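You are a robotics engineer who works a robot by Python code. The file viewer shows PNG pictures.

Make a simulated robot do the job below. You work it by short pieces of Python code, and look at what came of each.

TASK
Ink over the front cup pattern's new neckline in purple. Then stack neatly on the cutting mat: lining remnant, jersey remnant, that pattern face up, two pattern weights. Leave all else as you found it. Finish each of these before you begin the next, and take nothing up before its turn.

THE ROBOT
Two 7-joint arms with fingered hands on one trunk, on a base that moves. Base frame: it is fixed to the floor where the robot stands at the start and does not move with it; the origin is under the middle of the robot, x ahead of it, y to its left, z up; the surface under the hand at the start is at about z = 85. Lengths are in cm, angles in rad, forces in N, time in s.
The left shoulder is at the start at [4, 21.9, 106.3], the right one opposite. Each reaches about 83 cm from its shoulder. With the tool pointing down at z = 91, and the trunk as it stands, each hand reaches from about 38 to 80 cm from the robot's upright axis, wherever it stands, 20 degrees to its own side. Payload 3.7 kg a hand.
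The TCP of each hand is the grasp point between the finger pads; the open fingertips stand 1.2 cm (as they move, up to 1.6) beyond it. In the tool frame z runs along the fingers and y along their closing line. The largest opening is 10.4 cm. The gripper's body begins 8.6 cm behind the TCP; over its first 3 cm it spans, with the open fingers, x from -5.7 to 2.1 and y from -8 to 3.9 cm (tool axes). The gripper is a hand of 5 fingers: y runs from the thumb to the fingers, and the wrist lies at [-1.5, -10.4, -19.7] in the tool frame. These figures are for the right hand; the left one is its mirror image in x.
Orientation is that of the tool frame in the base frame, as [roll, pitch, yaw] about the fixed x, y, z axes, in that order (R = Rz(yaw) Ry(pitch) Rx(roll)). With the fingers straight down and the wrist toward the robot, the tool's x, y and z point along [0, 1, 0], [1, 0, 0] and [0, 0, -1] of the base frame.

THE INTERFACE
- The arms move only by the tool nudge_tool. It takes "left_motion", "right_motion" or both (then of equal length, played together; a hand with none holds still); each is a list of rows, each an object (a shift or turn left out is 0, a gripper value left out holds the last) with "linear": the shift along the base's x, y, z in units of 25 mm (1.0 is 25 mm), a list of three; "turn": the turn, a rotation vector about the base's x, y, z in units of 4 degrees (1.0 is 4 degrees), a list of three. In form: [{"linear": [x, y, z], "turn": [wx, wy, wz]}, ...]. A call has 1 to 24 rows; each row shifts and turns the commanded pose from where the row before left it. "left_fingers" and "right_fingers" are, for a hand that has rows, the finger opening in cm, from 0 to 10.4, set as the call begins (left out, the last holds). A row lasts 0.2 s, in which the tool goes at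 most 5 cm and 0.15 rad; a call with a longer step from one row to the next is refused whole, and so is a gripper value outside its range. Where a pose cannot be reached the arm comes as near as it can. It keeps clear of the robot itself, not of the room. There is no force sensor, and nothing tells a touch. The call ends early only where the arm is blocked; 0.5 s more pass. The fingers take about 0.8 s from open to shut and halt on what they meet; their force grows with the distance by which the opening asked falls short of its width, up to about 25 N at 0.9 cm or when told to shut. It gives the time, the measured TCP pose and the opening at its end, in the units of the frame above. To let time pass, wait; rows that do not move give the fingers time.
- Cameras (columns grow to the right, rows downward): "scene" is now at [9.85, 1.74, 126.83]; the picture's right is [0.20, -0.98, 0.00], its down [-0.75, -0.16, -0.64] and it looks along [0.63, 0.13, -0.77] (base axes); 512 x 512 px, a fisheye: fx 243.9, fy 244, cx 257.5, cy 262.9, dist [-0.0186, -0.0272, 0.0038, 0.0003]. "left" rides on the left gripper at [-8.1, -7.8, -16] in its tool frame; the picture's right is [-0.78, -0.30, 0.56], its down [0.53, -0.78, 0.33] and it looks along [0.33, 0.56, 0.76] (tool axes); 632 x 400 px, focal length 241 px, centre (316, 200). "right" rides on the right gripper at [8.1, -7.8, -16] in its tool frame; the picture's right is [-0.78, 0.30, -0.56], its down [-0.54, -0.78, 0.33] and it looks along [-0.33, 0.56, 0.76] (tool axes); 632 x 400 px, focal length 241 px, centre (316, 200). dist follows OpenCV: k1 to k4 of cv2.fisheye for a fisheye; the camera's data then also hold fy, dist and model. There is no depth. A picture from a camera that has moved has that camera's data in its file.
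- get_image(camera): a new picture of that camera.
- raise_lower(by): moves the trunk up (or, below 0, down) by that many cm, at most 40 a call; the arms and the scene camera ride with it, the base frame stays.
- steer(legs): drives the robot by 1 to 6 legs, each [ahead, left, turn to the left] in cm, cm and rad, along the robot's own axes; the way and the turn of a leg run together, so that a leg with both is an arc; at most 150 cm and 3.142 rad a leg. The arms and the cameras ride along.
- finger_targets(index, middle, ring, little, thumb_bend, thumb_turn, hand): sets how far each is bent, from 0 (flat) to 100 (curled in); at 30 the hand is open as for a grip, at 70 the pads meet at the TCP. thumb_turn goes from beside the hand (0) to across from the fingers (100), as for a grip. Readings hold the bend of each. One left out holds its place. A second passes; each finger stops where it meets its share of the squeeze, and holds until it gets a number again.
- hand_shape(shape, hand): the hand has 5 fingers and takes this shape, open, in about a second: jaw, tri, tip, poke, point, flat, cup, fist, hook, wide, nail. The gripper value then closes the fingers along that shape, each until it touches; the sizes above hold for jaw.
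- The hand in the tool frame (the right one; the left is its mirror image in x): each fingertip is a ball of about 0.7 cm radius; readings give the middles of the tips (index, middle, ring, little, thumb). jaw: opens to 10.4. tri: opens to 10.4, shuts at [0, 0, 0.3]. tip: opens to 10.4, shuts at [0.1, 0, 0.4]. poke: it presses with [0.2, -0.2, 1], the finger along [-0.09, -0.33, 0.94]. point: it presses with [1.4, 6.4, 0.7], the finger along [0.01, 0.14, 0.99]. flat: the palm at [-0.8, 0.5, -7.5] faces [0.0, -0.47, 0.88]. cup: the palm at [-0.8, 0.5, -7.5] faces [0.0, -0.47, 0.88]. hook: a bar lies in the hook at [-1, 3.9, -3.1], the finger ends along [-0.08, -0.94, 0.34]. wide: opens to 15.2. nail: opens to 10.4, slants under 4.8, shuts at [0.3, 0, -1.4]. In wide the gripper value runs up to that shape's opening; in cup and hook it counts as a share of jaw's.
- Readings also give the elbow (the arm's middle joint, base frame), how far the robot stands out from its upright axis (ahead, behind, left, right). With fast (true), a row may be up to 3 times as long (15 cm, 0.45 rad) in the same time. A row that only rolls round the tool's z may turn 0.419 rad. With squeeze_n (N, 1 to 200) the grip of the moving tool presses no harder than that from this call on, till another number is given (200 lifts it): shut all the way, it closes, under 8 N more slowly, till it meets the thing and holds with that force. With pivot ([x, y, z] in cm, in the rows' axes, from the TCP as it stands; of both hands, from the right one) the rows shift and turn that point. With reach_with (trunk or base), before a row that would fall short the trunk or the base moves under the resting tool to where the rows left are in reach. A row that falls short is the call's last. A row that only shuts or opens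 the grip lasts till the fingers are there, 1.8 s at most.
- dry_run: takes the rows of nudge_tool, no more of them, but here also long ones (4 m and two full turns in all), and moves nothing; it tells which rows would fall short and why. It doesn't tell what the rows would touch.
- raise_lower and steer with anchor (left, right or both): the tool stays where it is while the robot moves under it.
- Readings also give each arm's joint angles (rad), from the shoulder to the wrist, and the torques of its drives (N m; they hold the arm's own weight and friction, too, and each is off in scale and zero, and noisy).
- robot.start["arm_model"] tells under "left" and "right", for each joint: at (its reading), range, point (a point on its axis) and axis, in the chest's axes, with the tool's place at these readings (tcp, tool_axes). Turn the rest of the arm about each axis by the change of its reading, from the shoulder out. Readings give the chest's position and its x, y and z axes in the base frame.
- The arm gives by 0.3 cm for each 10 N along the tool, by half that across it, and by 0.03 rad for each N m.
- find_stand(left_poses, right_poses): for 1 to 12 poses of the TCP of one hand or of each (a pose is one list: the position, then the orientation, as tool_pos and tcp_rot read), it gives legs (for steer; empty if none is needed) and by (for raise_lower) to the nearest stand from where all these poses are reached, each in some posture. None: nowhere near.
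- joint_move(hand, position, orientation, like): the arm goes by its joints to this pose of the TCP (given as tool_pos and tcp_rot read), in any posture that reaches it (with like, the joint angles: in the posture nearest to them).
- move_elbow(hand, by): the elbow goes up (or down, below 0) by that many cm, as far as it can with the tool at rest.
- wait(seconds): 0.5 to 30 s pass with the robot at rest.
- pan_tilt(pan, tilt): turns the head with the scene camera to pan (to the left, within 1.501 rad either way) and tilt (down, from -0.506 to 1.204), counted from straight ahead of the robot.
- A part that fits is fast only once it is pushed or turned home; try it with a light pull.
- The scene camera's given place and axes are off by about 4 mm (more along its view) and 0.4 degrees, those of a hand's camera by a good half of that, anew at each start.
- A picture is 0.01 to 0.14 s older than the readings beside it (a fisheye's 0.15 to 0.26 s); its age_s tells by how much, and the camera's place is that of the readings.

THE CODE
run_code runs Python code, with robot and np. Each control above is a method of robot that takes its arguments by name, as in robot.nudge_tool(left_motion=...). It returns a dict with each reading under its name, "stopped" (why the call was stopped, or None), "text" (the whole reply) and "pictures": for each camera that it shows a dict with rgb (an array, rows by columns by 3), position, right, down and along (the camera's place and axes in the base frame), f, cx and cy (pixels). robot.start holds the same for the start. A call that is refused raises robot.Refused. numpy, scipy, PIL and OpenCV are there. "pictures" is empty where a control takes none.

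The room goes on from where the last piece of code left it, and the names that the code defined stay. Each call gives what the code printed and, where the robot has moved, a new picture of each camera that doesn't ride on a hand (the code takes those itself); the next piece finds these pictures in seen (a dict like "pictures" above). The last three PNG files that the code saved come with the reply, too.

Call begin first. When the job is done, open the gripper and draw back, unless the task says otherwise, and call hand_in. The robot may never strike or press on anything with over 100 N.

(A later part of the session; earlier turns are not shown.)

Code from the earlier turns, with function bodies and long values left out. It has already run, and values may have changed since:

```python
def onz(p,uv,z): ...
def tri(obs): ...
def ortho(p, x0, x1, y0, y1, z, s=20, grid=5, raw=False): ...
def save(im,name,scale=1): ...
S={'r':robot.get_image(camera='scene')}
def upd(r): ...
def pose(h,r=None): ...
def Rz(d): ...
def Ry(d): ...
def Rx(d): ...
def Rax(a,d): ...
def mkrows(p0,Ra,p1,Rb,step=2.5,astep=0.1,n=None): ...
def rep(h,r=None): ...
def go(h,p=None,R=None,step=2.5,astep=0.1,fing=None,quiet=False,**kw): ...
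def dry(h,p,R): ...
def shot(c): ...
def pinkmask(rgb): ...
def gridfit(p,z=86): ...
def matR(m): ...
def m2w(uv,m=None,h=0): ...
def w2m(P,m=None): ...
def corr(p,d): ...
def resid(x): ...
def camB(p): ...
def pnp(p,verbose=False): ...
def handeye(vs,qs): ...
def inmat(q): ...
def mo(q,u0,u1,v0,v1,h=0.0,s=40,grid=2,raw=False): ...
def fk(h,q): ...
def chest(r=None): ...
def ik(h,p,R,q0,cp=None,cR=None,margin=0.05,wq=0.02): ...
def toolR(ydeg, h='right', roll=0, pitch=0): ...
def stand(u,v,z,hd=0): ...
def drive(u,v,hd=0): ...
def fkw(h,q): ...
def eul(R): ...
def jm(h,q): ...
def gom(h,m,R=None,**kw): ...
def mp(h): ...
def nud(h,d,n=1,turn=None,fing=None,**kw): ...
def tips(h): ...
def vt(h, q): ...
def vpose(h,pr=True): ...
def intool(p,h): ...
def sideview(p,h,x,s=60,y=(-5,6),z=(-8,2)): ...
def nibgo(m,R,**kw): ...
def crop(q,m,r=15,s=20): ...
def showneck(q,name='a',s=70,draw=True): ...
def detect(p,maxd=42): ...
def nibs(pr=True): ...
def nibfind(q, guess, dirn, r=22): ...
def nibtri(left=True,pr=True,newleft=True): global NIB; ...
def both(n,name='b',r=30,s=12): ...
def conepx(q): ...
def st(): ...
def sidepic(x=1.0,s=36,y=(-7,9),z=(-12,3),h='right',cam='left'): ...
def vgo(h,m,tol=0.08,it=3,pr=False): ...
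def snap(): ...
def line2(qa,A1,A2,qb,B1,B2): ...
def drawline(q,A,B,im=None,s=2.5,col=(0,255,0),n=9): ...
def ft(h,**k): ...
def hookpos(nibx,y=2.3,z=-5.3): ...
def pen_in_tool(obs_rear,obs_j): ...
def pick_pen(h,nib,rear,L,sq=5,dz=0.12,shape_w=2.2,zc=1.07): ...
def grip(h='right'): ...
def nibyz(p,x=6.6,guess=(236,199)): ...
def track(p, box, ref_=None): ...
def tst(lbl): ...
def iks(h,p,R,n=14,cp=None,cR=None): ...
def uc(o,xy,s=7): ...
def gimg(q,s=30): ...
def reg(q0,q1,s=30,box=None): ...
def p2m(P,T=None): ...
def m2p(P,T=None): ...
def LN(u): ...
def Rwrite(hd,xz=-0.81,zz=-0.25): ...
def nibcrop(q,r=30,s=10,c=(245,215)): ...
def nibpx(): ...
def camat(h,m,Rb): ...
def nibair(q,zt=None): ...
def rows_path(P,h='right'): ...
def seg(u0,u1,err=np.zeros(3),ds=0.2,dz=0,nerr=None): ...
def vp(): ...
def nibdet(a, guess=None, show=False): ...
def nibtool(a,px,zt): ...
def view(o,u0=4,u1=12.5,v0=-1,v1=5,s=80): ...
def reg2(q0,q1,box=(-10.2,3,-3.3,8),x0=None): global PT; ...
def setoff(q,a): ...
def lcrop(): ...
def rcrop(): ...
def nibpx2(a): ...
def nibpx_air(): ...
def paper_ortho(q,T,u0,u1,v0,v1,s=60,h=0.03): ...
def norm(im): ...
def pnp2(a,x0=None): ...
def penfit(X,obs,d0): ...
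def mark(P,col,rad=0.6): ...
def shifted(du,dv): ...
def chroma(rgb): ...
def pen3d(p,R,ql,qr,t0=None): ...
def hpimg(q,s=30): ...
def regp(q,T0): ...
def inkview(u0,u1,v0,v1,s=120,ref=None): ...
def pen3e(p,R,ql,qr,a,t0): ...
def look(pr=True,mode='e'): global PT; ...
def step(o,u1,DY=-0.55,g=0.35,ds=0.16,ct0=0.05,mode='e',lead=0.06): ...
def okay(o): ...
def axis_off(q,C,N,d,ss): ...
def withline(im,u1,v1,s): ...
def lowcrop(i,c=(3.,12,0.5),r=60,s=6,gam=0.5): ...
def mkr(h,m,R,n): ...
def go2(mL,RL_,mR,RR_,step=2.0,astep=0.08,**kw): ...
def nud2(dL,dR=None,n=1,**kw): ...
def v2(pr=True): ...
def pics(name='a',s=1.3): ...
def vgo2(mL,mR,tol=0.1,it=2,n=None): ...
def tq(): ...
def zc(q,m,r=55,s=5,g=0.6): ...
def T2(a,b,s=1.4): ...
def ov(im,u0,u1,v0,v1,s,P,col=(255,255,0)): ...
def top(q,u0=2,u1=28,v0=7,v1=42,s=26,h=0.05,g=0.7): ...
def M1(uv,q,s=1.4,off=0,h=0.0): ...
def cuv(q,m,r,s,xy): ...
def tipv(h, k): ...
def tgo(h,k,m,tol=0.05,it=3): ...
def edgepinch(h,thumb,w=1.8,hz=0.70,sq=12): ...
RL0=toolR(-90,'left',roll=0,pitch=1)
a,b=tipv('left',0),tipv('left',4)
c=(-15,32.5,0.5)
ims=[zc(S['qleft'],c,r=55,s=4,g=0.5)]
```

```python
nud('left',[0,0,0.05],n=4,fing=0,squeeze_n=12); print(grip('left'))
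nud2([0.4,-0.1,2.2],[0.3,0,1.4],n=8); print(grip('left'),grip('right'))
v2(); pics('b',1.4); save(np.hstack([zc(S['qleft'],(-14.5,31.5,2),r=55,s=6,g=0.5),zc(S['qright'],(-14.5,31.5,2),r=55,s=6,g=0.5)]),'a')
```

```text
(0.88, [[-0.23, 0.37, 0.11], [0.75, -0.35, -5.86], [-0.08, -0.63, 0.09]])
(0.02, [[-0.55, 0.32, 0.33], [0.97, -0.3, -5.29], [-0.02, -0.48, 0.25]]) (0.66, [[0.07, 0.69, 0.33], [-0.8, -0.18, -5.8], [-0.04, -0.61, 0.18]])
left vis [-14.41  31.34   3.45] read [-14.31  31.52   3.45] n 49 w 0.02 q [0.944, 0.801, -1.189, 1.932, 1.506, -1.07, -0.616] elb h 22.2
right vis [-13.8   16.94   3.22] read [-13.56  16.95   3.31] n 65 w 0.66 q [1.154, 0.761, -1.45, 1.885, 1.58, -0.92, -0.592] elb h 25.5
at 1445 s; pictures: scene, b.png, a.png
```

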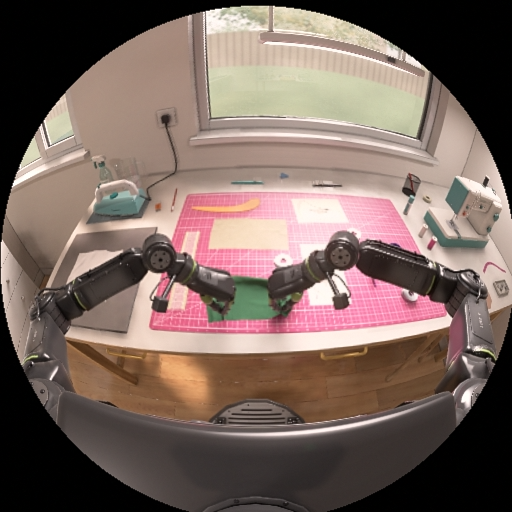

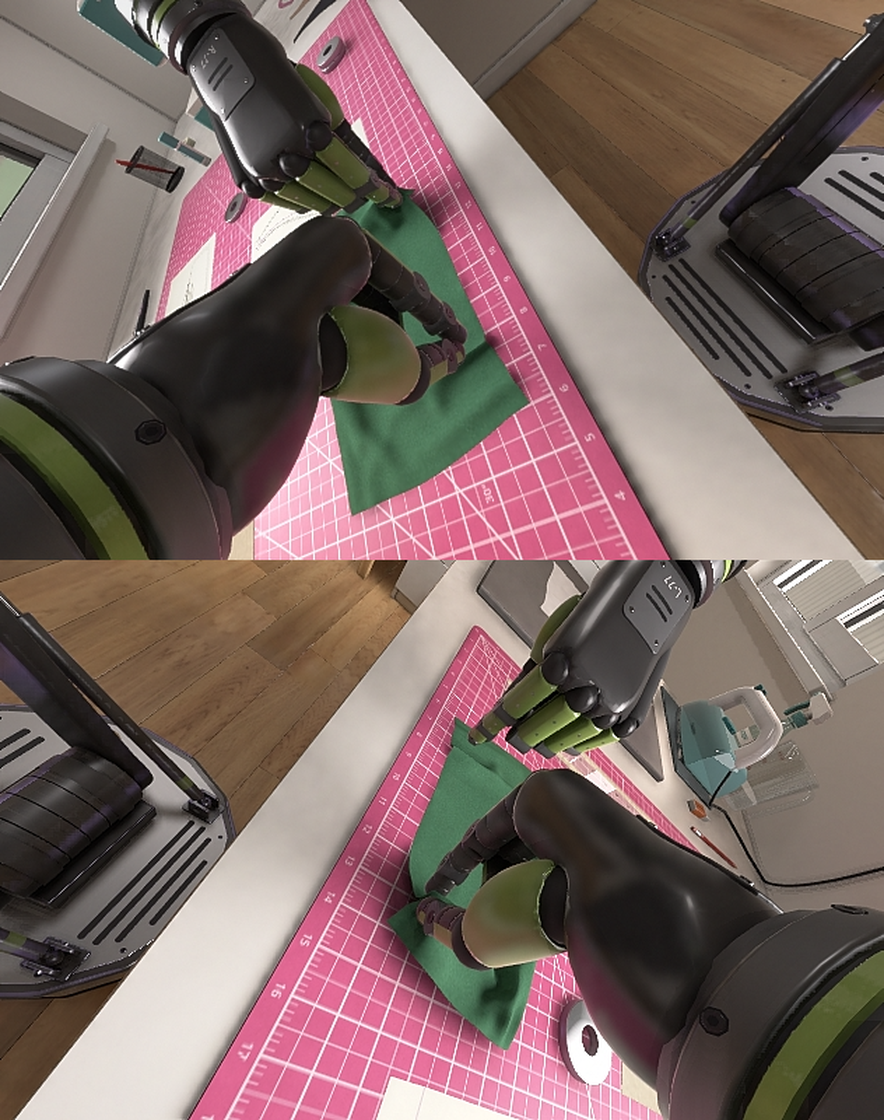

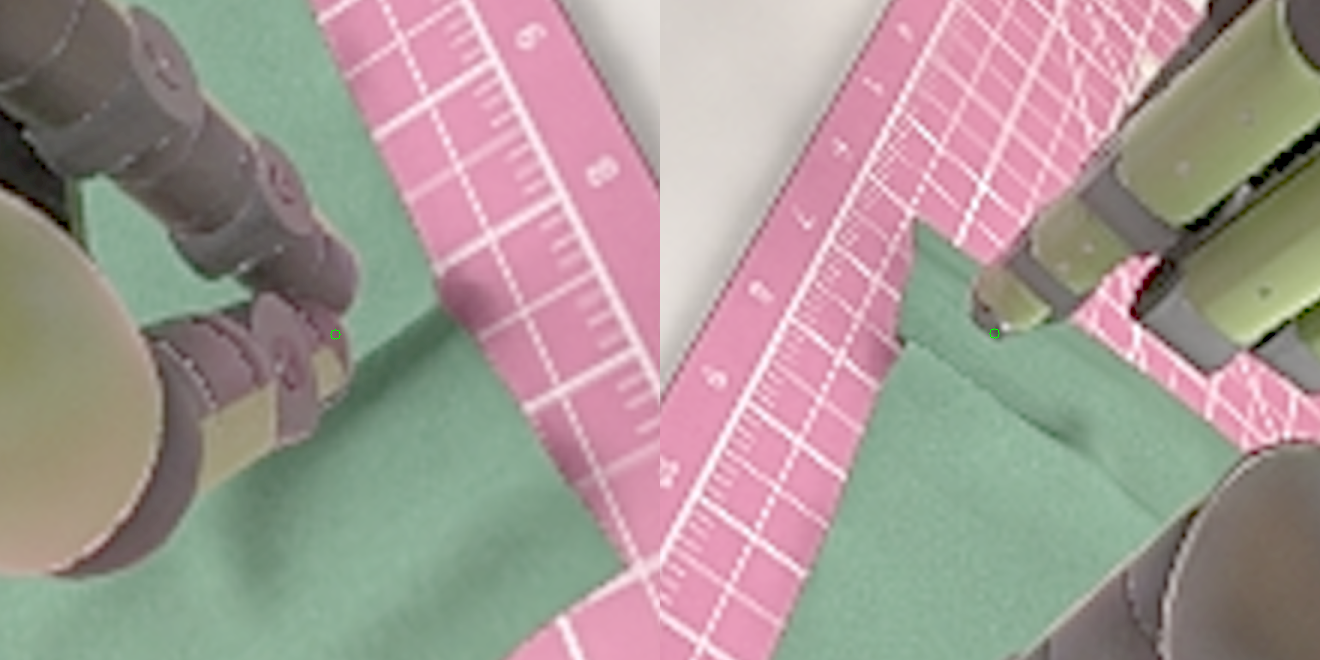

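```python
nud2([0,0.8,0],[-0.2,0.3,-1.2],n=4,left_fingers=5.0); nud('left',[0,0,0],n=2)
v2(); save(np.vstack([top(S['qleft'],-20,2),top(S['qright'],-20,2)]),'a')
```

```text
left vis [-14.53  32.07   3.42] read [-14.46  32.24   3.4 ] n 54 w 5.02 q [0.937, 0.822, -1.183, 1.939, 1.518, -1.068, -0.634] elb h 22.5
right vis [-14.01  17.28   2.06] read [-13.84  17.26   2.22] n 54 w 0.66 q [1.131, 0.75, -1.461, 1.876, 1.555, -0.901, -0.592] elb h 25.1
at 1453 s; pictures: scene, a.png
```

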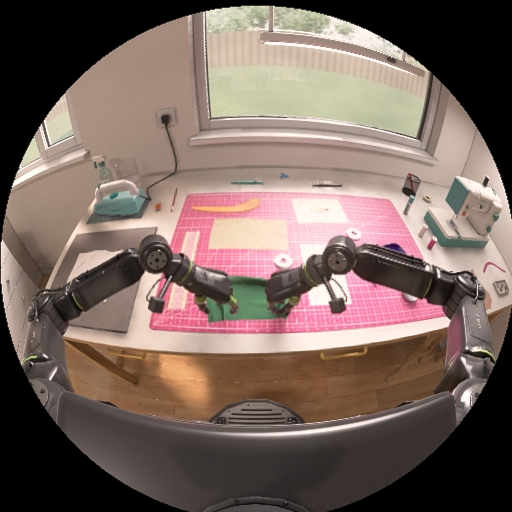

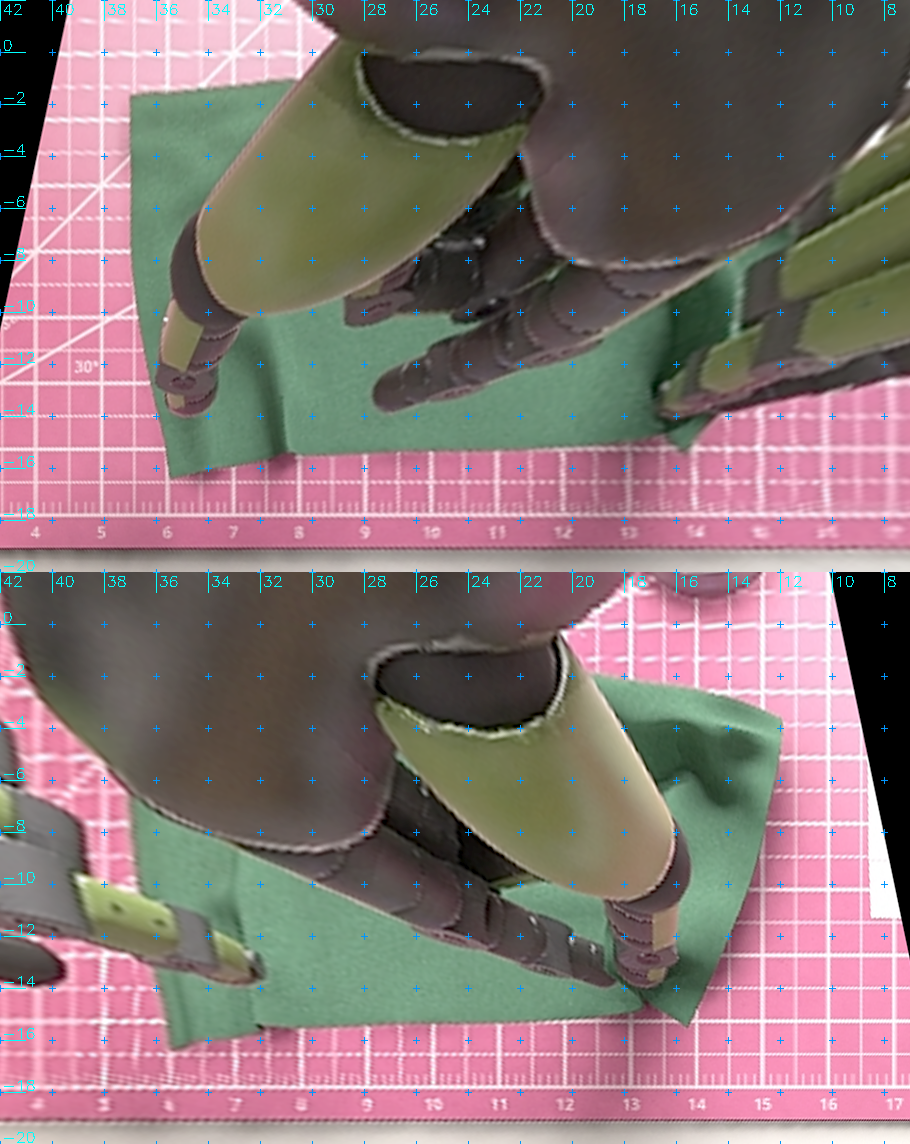

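```python
def level(h,z):
    vpose(h,False); a,b=tipv(h,0),tipv(h,4); dz=z-(a[2]+b[2])/2
    if abs(dz)>0.04: nud(h,[0,0,dz],n=max(2,int(abs(dz)/0.15)))
    vpose(h,False); print('level',tipv(h,0).round(2),tipv(h,4).round(2),S['r'][h+'_grip_width'])
tgo('left',4,(-14.8,35.1,1.5),tol=0.08,it=3)
level('left',0.68)
c=(-15,31.5,0.5); ims=[]
nud('left',[0,-0.4,0.0],n=3,fing=3.4,squeeze_n=12); level('left',0.72); ims.append(zc(S['qleft'],c,r=55,s=4,g=0.5))
nud('left',[0,-0.3,0.0],n=3,fing=1.8); vpose('left',False); print(tipv('left',0).round(2),tipv('left',4).round(2),grip('left')); ims.append(zc(S['qleft'],c,r=55,s=4,g=0.5))
nud('left',[0,0,0.08],n=4,fing=0,squeeze_n=12); print(grip('left'))
nud2([0.4,-0.1,2.2],[0.3,0,1.2],n=8); print(grip('left'),grip('right'))
v2(); ims+= [zc(S['qleft'],c,r=55,s=4,g=0.5),zc(S['qright'],c,r=55,s=4,g=0.5)]; save(np.hstack(ims),'a')
```

```text
left tip 4 [-14.77  35.05   1.53] others [[-14.76, 28.52, 1.58]]
level [-14.85  28.49   0.83] [-14.86  35.02   0.79] 5.03
level [-14.93  29.03   0.85] [-14.86  33.66   0.76] 3.49
[-15.08  30.36   0.97] [-14.95  31.85   0.92] (1.58, [[-0.25, 0.7, 0.1], [0.76, -0.43, -5.16], [-0.13, -0.79, 0.12]])
(0.26, [[-0.16, 0.64, 0.31], [0.84, -0.22, -5.79], [0.01, -0.92, 0.3]])
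(0.09, [[-0.12, 0.56, 0.37], [0.97, -0.29, -5.9], [-0.1, -0.82, 0.34]]) (0.66, [[0.07, 0.69, 0.33], [-0.8, -0.18, -5.8], [-0.04, -0.61, 0.18]])
left vis [-14.4   30.95   3.39] read [-14.23  31.2    3.39] n 42 w 0.09 q [0.939, 0.787, -1.183, 1.93, 1.494, -1.073, -0.609] elb h 22.4
right vis [-13.65  17.3    3.24] read [-13.47  17.22   3.29] n 65 w 0.66 q [1.15, 0.749, -1.445, 1.878, 1.574, -0.925, -0.586] elb h 25.9
at 1483 s; pictures: scene, a.png
```

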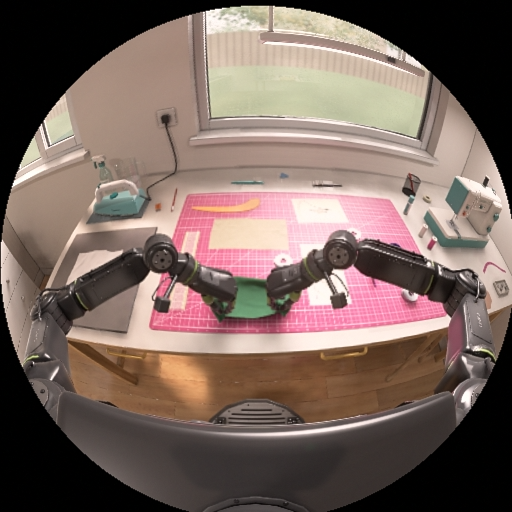

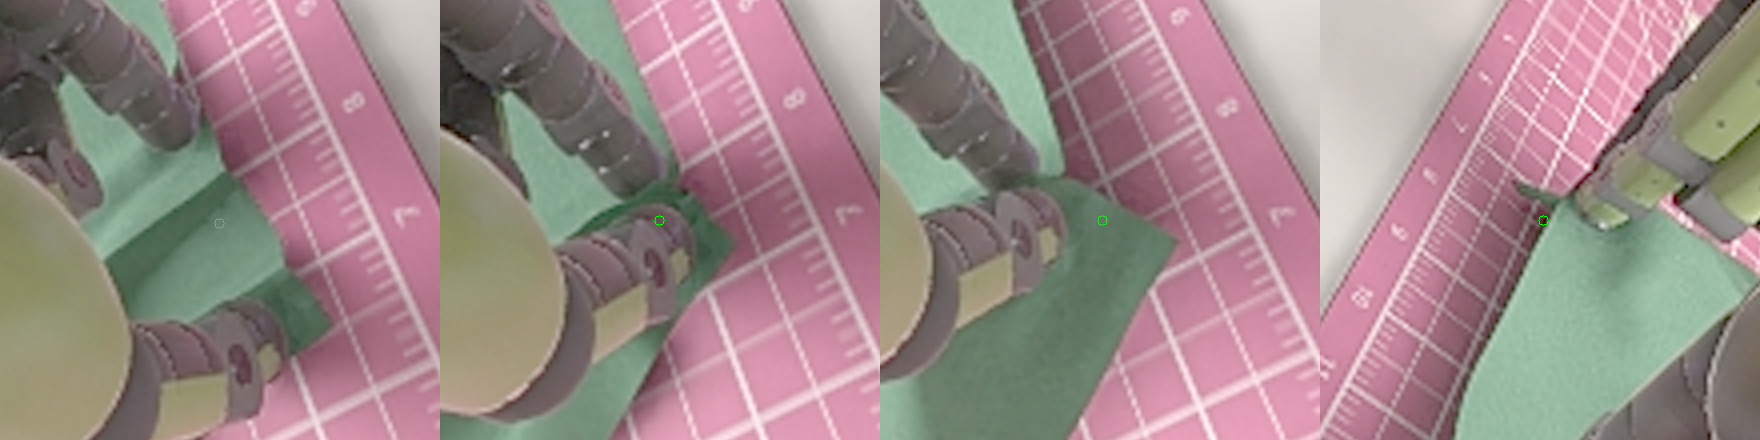

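```python
def RLr(r,p=1): return toolR(-90,'left',roll=r,pitch=p)
def RRr(r,p=1): return toolR(90,'right',roll=r,pitch=p)
go2((-11.5,31.25,9.0),RLr(4),(-11.2,17.25,9.0),RRr(4),step=0.6)
go2((-6.5,31.25,14.0),RLr(10),(-6.3,17.25,14.0),RRr(10),step=0.6)
go2((-4.0,31.25,19.0),RLr(15),(-3.8,17.25,19.0),RRr(15),step=0.6); upd(robot.wait(seconds=1))
v2(); pics('b',1.4); print(grip('left'),grip('right'))
```

```text
left vis [-4.23 31.12 18.88] read [-4.2  31.44 18.91] n 248 w 0.09 q [1.265, 0.709, -1.051, 1.799, 1.573, -1.237, -0.649] elb h 28.4
right vis [-4.27 17.25 18.96] read [-3.96 17.28 18.91] n 223 w 0.66 q [1.456, 0.693, -1.307, 1.775, 1.658, -1.084, -0.625] elb h 32.6
(0.09, [[-0.12, 0.56, 0.37], [0.97, -0.29, -5.9], [-0.1, -0.82, 0.34]]) (0.66, [[0.07, 0.69, 0.33], [-0.8, -0.18, -5.8], [-0.04, -0.61, 0.18]])
at 1502 s; pictures: scene, b.png
```

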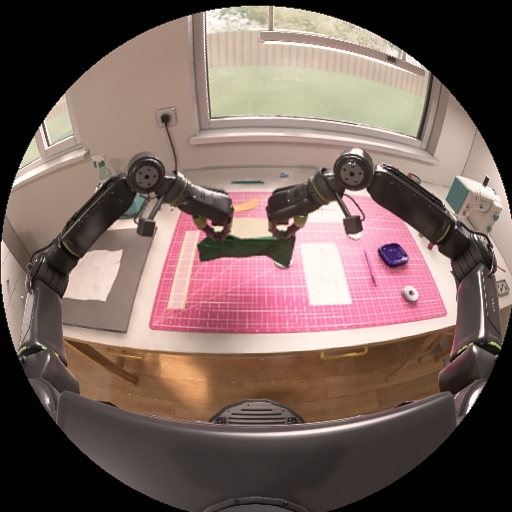

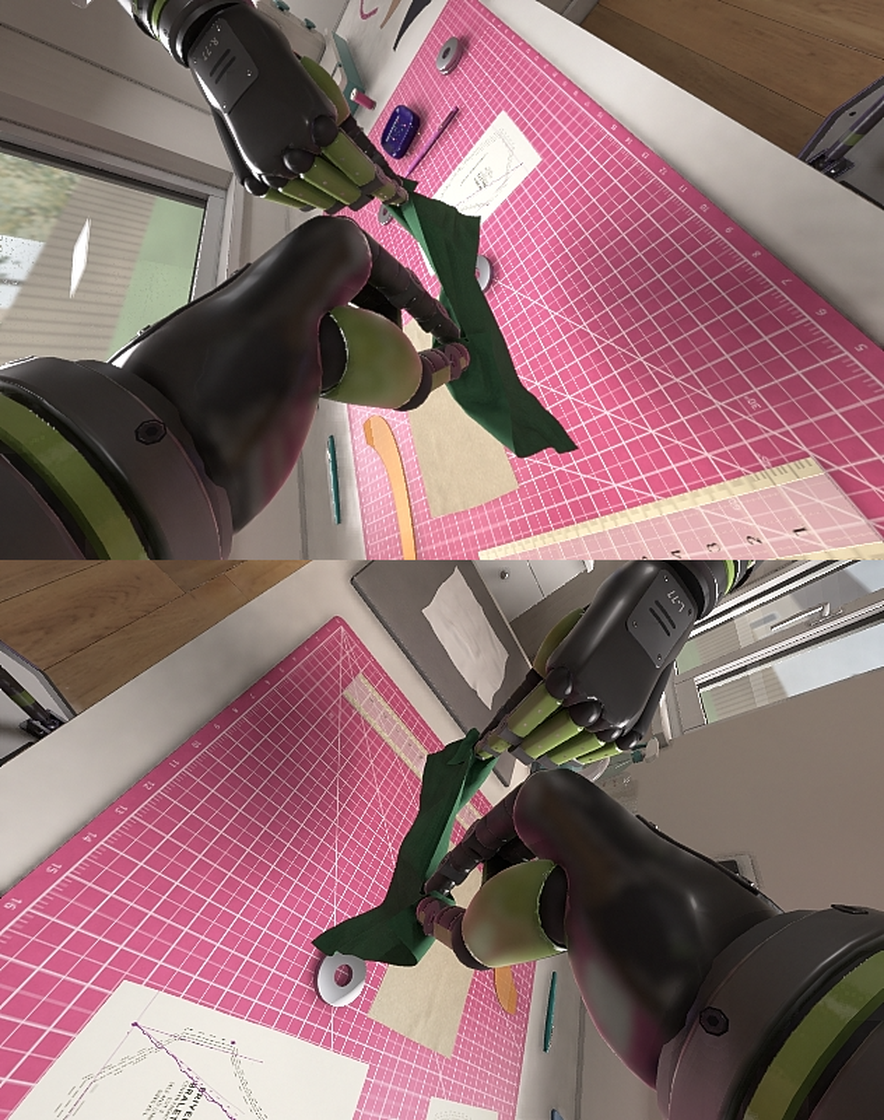

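```python
sc=shot('scene'); a=(255*(sc['rgb'][215:285,185:310]/255.)**0.6).astype(np.uint8); save(a,'c',10)
save(np.hstack([zc(S['qleft'],(-4,26,10),r=115,s=4,g=0.45),zc(S['qright'],(-4,22,10),r=115,s=4,g=0.45)]),'a')
T2((579,450),(428,757)); T2((480,218),(312,944))
```

```text
[-2.61 37.81  7.78] [array([-0.8,  0.3]), array([-0.5, -0.3])]
[-3.81 14.59  6.96] [array([-0.1,  0. ]), array([-0.1, -0.1])]
at 1506 s; pictures: c.png, a.png
```

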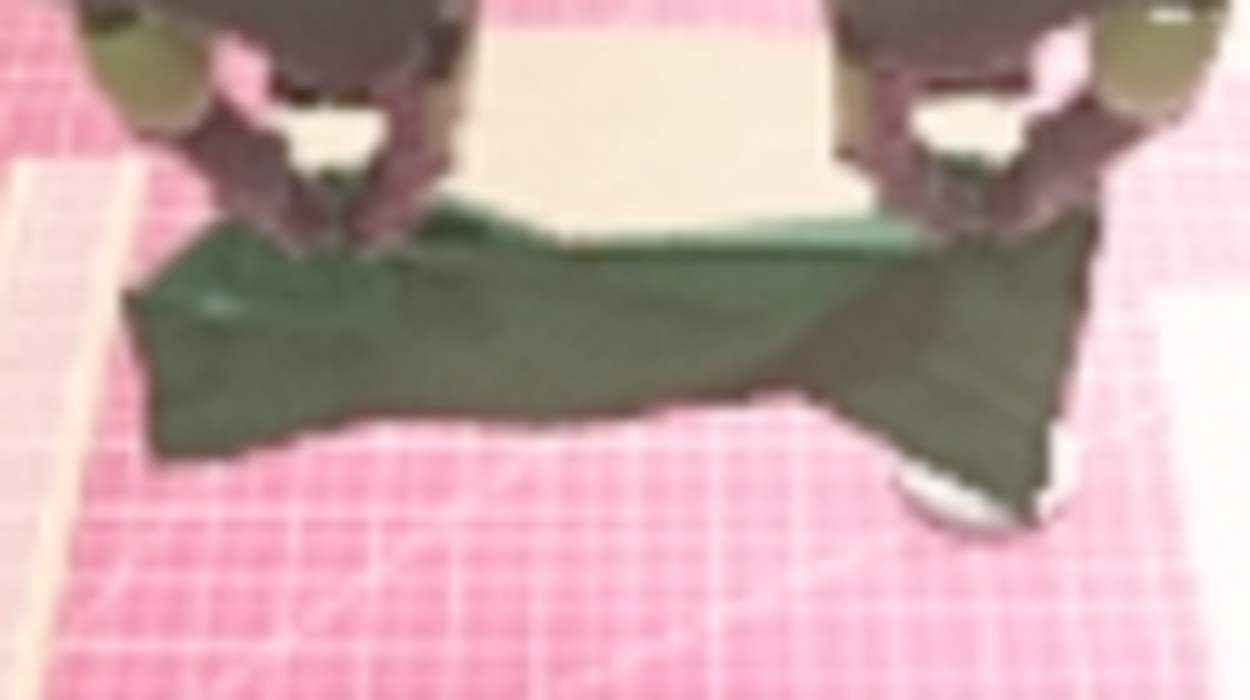

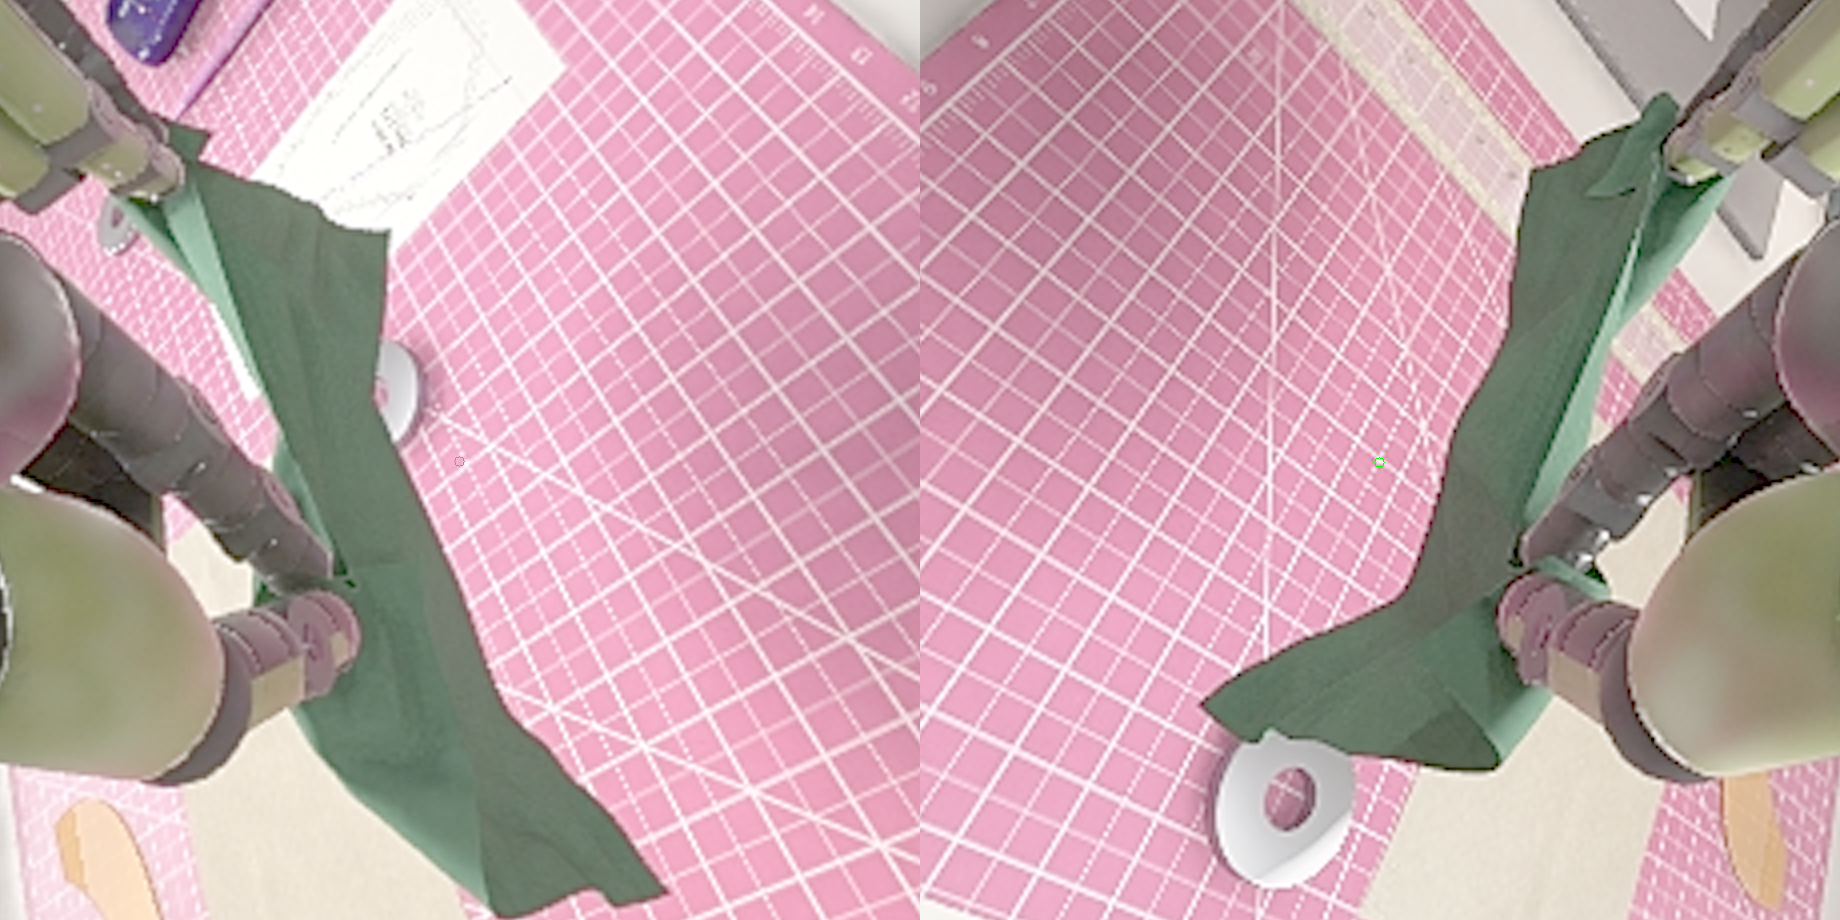

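```python
drive(-45.0,24.8,0); v2(); print(S['r']['trunk travel left (down, up)'],S['r']['stands out'])
cp,cR=chest()
for dz in (0,-5):
  for roll in (0,8,15):
    o=[]
    for h,v,Rf in (('right',18.4,RRr),('left',32.3,RLr)):
        q=np.array(S['r'][h+'_joint angles'])
        for m in [(15,v,16),(23,v,14)]:
            q,e,pts=ik(h,m2w(np.array(m,float)),Rf(roll),q,cp+[0,0,dz],cR)
        o.append((round(e,1),np.round(q,1).tolist()))
    print(dz,roll,o)
```

```text
stop None at [-45.3  24.8   0. ] -0.32271566030627286 [17.01, 49.16, 120.57]
left vis [ 3.68 32.74 18.88] read [ 3.83 32.99 18.81] n 294 w 0.09 q [1.265, 0.709, -1.051, 1.803, 1.573, -1.237, -0.648] elb h 28.3
right vis [ 3.59 18.9  18.93] read [ 3.84 18.89 18.89] n 294 w 0.66 q [1.456, 0.695, -1.307, 1.777, 1.658, -1.084, -0.623] elb h 32.3
[-44.2, 2.9] [53.3, 31.1, 48.9, 47.8]
0 0 [(np.float64(3.3), [1.6, 0.1, -2.0, 0.3, 2.7, -1.2, -1.5]), (np.float64(3.0), [1.4, -0.0, -0.2, 0.3, 0.9, -1.5, -1.4])]
0 8 [(np.float64(1.4), [1.6, 0.1, -1.9, 0.3, 2.5, -1.2, -1.5]), (np.float64(1.2), [1.4, 0.0, -0.5, 0.3, 1.1, -1.4, -1.5])]
0 15 [(np.float64(0.0), [1.5, 0.1, -1.2, 0.4, 1.8, -1.2, -1.5]), (np.float64(0.0), [1.4, 0.1, -1.0, 0.5, 1.6, -1.3, -1.5])]
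-5 0 [(np.float64(3.3), [1.7, 0.1, -2.0, 0.3, 2.7, -1.3, -1.4]), (np.float64(3.1), [1.5, -0.0, -0.2, 0.3, 0.8, -1.6, -1.4])]
-5 8 [(np.float64(1.5), [1.7, 0.1, -1.9, 0.3, 2.5, -1.3, -1.5]), (np.float64(1.2), [1.5, 0.0, -0.5, 0.3, 1.1, -1.5, -1.4])]
-5 15 [(np.float64(0.0), [1.6, 0.1, -1.2, 0.4, 1.8, -1.3, -1.4]), (np.float64(0.0), [1.5, 0.1, -1.0, 0.5, 1.6, -1.3, -1.4])]
at 1516 s; pictures: scene
```

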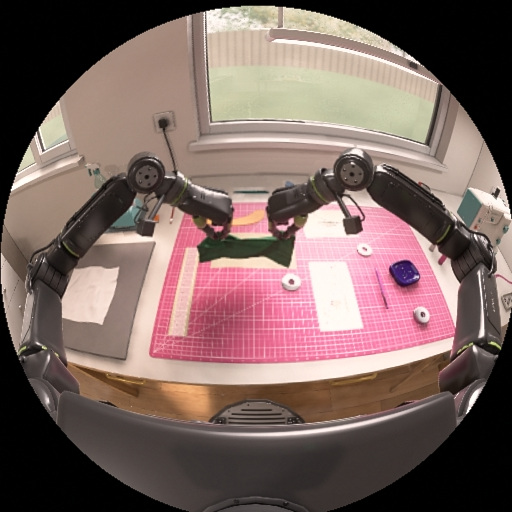

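```python
go2((14,32.45,17.5),RLr(19),(14,18.4,17.5),RRr(19),step=0.8)
go2((24.0,32.45,15.5),RLr(24),(24.0,18.4,15.5),RRr(24),step=0.6); upd(robot.wait(seconds=0.5))
v2(); pics('b',1.4); print(grip('left'),grip('right'))
```

```text
left vis [23.99 32.27 15.39] read [24.08 32.56 15.38] n 142 w 0.09 q [1.361, 0.258, -1.012, 0.77, 1.55, -1.155, -1.36] elb h 29.7
right vis [23.71 18.24 15.26] read [23.88 18.23 15.27] n 151 w 0.66 q [1.429, 0.251, -1.215, 0.742, 1.733, -1.079, -1.374] elb h 31.6
(0.09, [[-0.12, 0.56, 0.37], [0.97, -0.29, -5.9], [-0.1, -0.82, 0.34]]) (0.66, [[0.07, 0.69, 0.33], [-0.8, -0.18, -5.8], [-0.04, -0.61, 0.18]])
at 1531 s; pictures: scene, b.png
```

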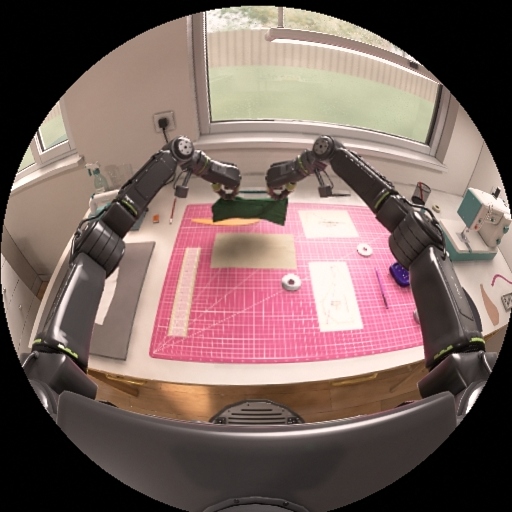

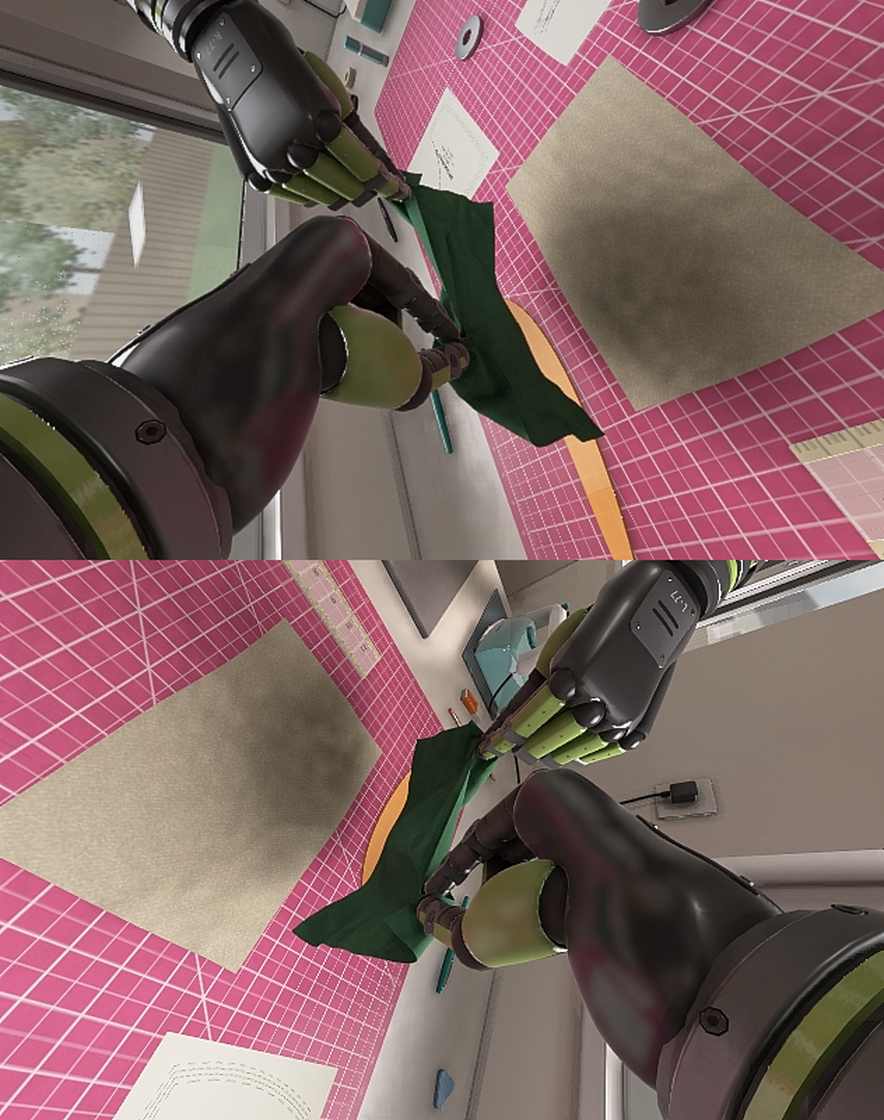

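```python
T2((605,435),(417,740)); T2((492,202),(292,931))
print([M1(p,S['qleft']).round(2) for p in [(635,411),(505,187),(611,53)]],[M1(p,S['qright'],off=560).round(2) for p in [(383,754),(236,974),(287,621)]])
R24=(RLr(24),RRr(24))
go2((24.0,32.45,12.5),R24[0],(24.0,18.4,12.5),R24[1],step=0.4)
go2((22.3,32.45,11.0),RLr(21),(22.3,18.4,11.0),RRr(21),step=0.3)
v2(); pics('b',1.4)
```

```text
[24.83 38.81  4.6 ] [array([ 0.1, -0. ]), array([0.1, 0. ])]
[24.12 15.67  3.47] [array([ 0.6, -0.4]), array([0.9, 0.4])]
[array([24.64, 37.87,  0.  ]), array([23.89, 12.14,  0.  ]), array([ 8.78, 12.68, -0.  ])] [array([24.74, 37.97,  0.  ]), array([23.94, 12.11,  0.  ]), array([ 9.88, 38.34,  0.  ])]
left vis [22.24 32.3  10.91] read [22.33 32.47 11.  ] n 137 w 0.09 q [1.283, 0.286, -1.044, 0.819, 1.571, -1.121, -1.347] elb h 27.5
right vis [22.2  18.44 10.84] read [22.34 18.37 10.76] n 152 w 0.66 q [1.347, 0.262, -1.21, 0.771, 1.716, -1.056, -1.367] elb h 29.2
at 1542 s; pictures: scene, b.png
```

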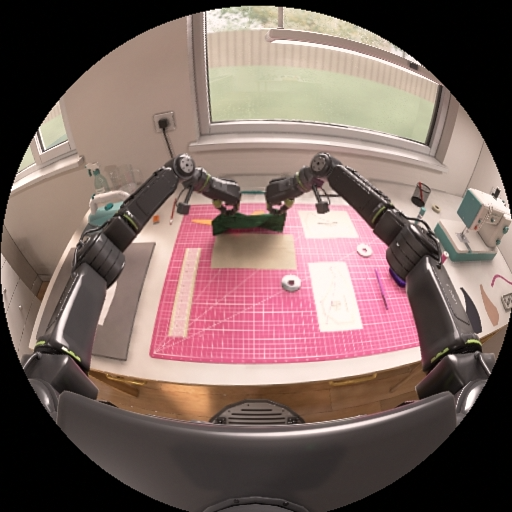

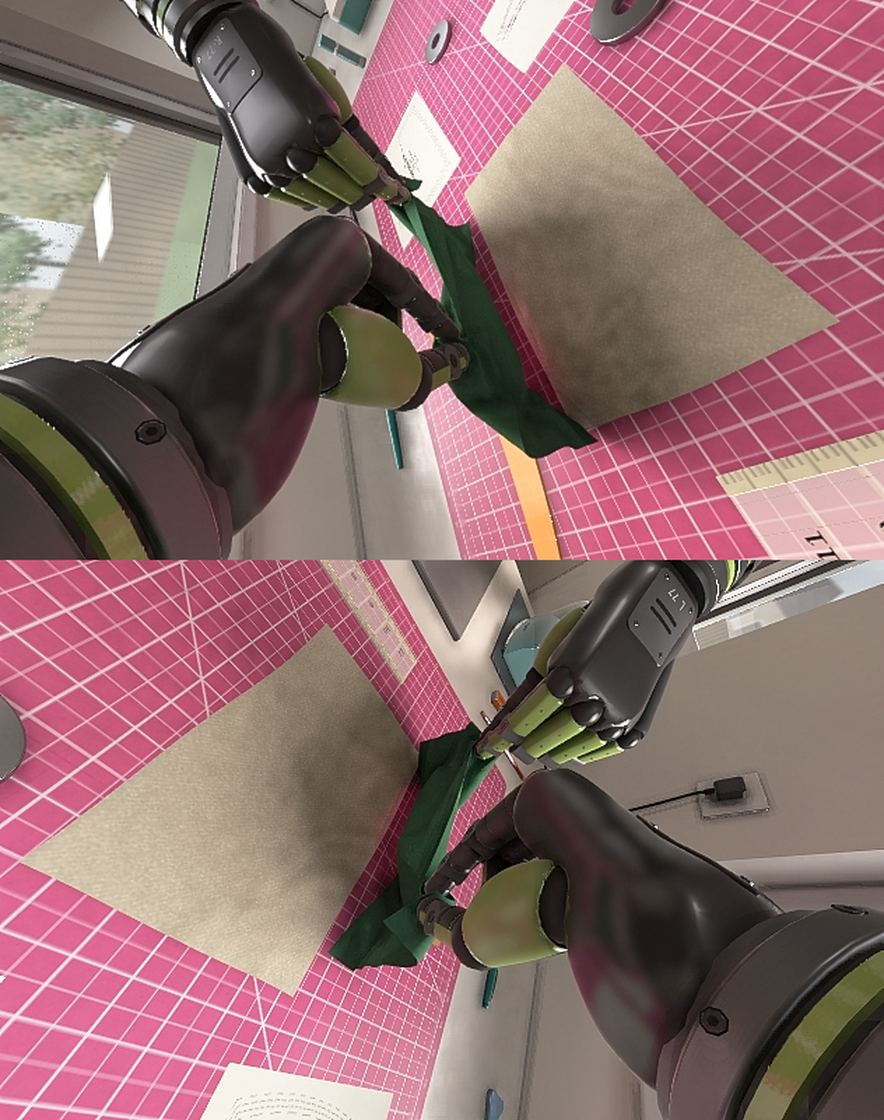

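```python
go2((19.5,32.45,11.6),RLr(14),(19.5,18.4,11.6),RRr(14),step=0.3)
go2((17.0,32.45,11.0),RLr(8),(17.0,18.4,11.0),RRr(8),step=0.3)
v2(); pics('b',1.4)
```

```text
left vis [17.04 32.14 10.96] read [17.08 32.19 11.01] n 269 w 0.09 q [1.278, 0.314, -1.047, 0.897, 1.611, -1.295, -1.173] elb h 27.5
right vis [16.81 18.42 11.09] read [16.93 18.38 11.03] n 277 w 0.66 q [1.356, 0.311, -1.237, 0.873, 1.78, -1.215, -1.189] elb h 29.5
at 1554 s; pictures: scene, b.png
```

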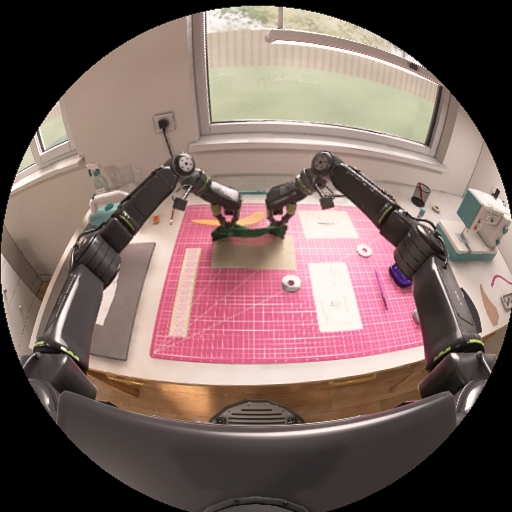

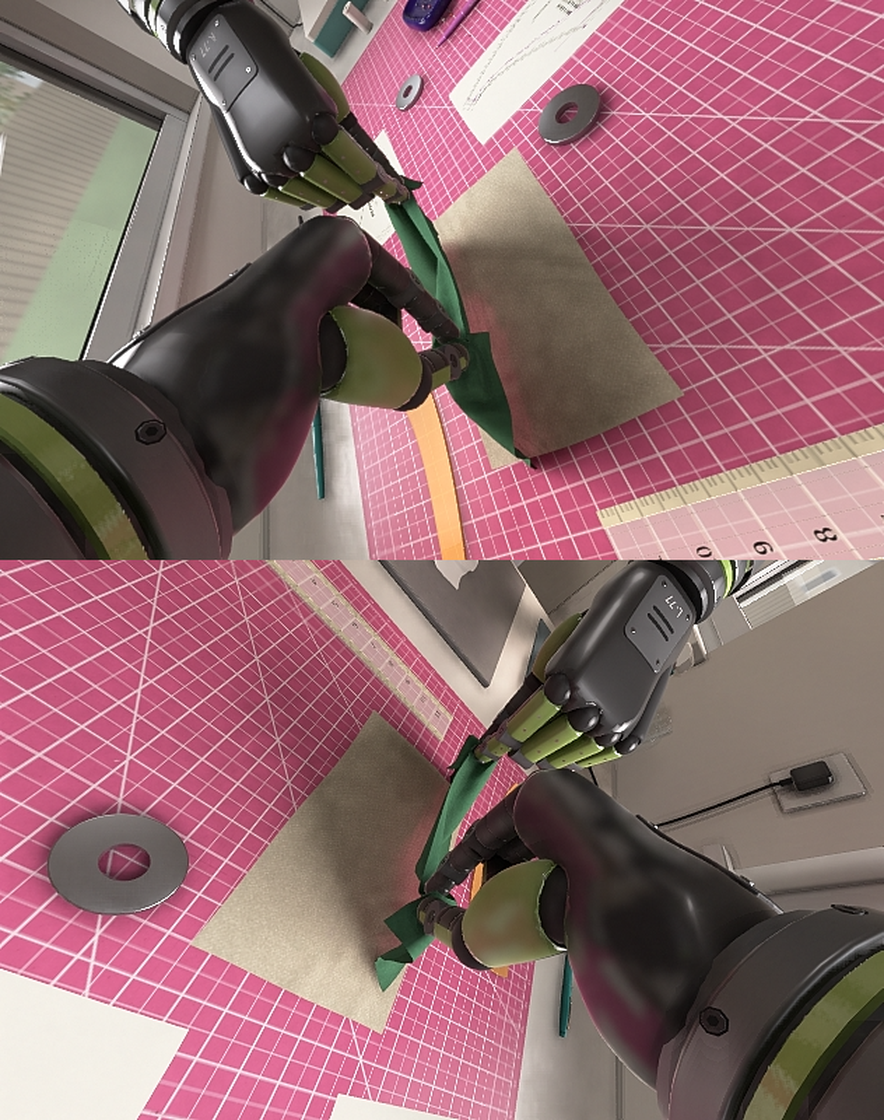

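```python
sc=shot('scene'); a=(255*(sc['rgb'][205:275,195:305]/255.)**0.6).astype(np.uint8); save(a,'c',10)
save(np.hstack([zc(S['qleft'],(20,30,5),r=100,s=4,g=0.45),zc(S['qright'],(20,20,5),r=100,s=4,g=0.45)]),'a')
print(M1((535,466),S['qleft']),M1((375,958),S['qright'],off=560),M1((385,992),S['qright'],off=560))
```

```text
[20.84990406 38.8047185   0.        ] [20.77334418 16.87495369  0.        ] [22.82269797 14.92758103  0.        ]
at 1558 s; pictures: c.png, a.png
```

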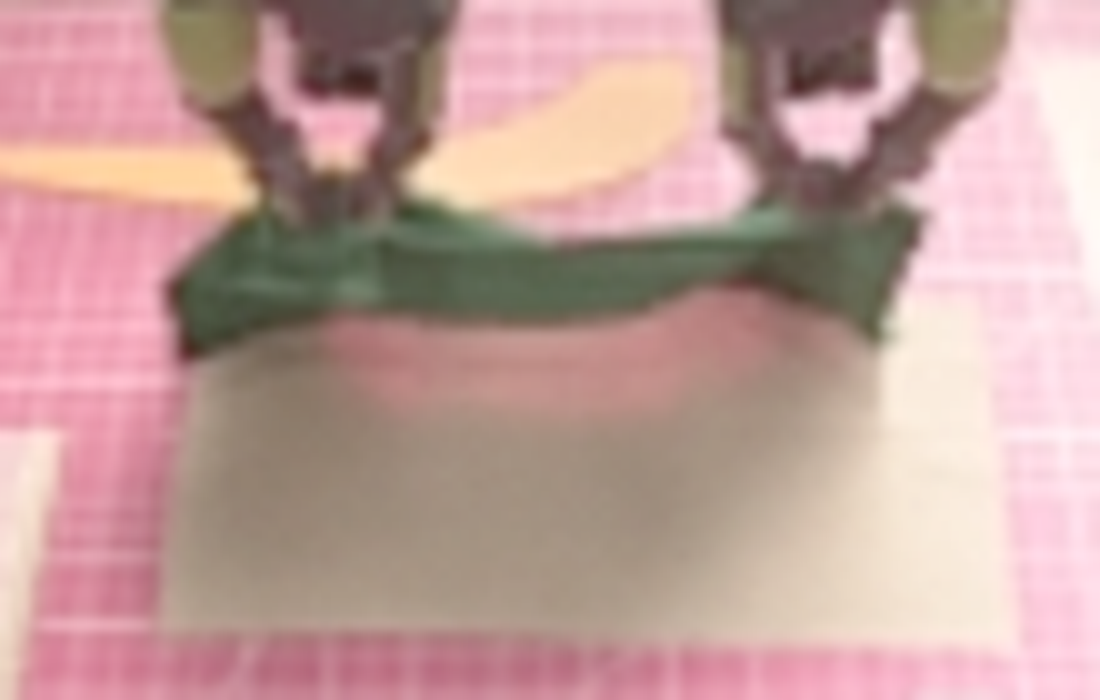

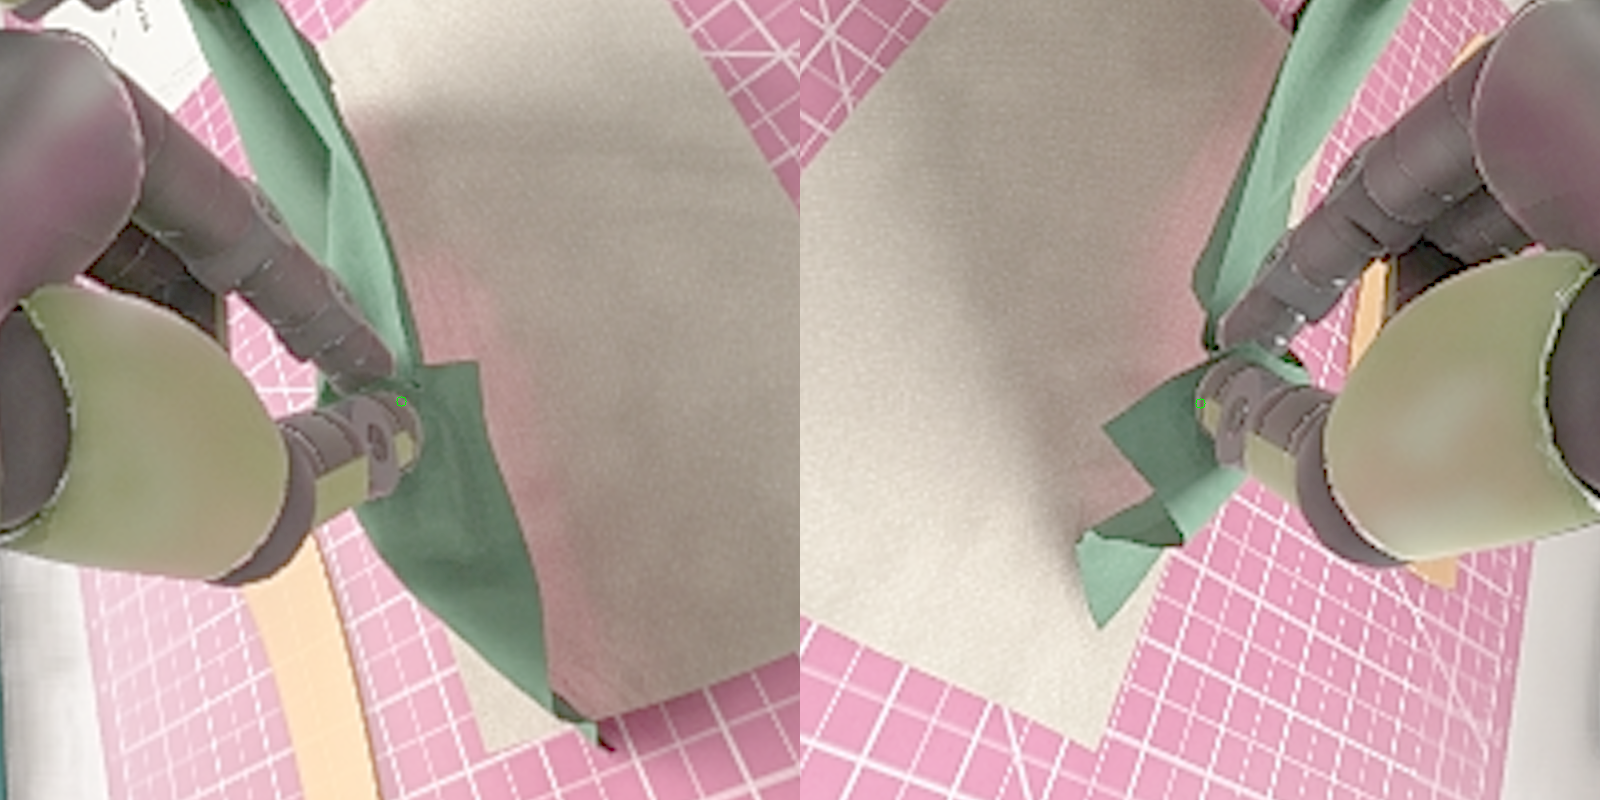

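```python
go2((16.3,32.0,9.0),RLr(4),(16.3,18.0,9.0),RRr(4),step=0.3)
v2(); pics('b',1.4)
go2((15.0,32.0,6.8),RLr(0),(15.0,18.0,6.8),RRr(0),step=0.3)
v2(); pics('a',1.4)
```

```text
left vis [16.22 32.03  8.9 ] read [16.46 32.28  8.89] n 287 w 0.09 q [1.258, 0.283, -1.042, 0.822, 1.634, -1.326, -1.197] elb h 26.8
right vis [16.16 18.11  8.88] read [16.3  18.13  8.85] n 295 w 0.66 q [1.33, 0.276, -1.229, 0.785, 1.801, -1.258, -1.225] elb h 28.7
left vis [14.54 31.72  6.83] read [14.62 31.88  6.95] n 306 w 0.09 q [1.225, 0.271, -1.042, 0.806, 1.644, -1.356, -1.185] elb h 25.9
right vis [14.83 18.08  7.02] read [15.03 17.95  7.06] n 315 w 0.65 q [1.304, 0.257, -1.229, 0.742, 1.812, -1.299, -1.223] elb h 27.9
at 1573 s; pictures: scene, b.png, a.png
```

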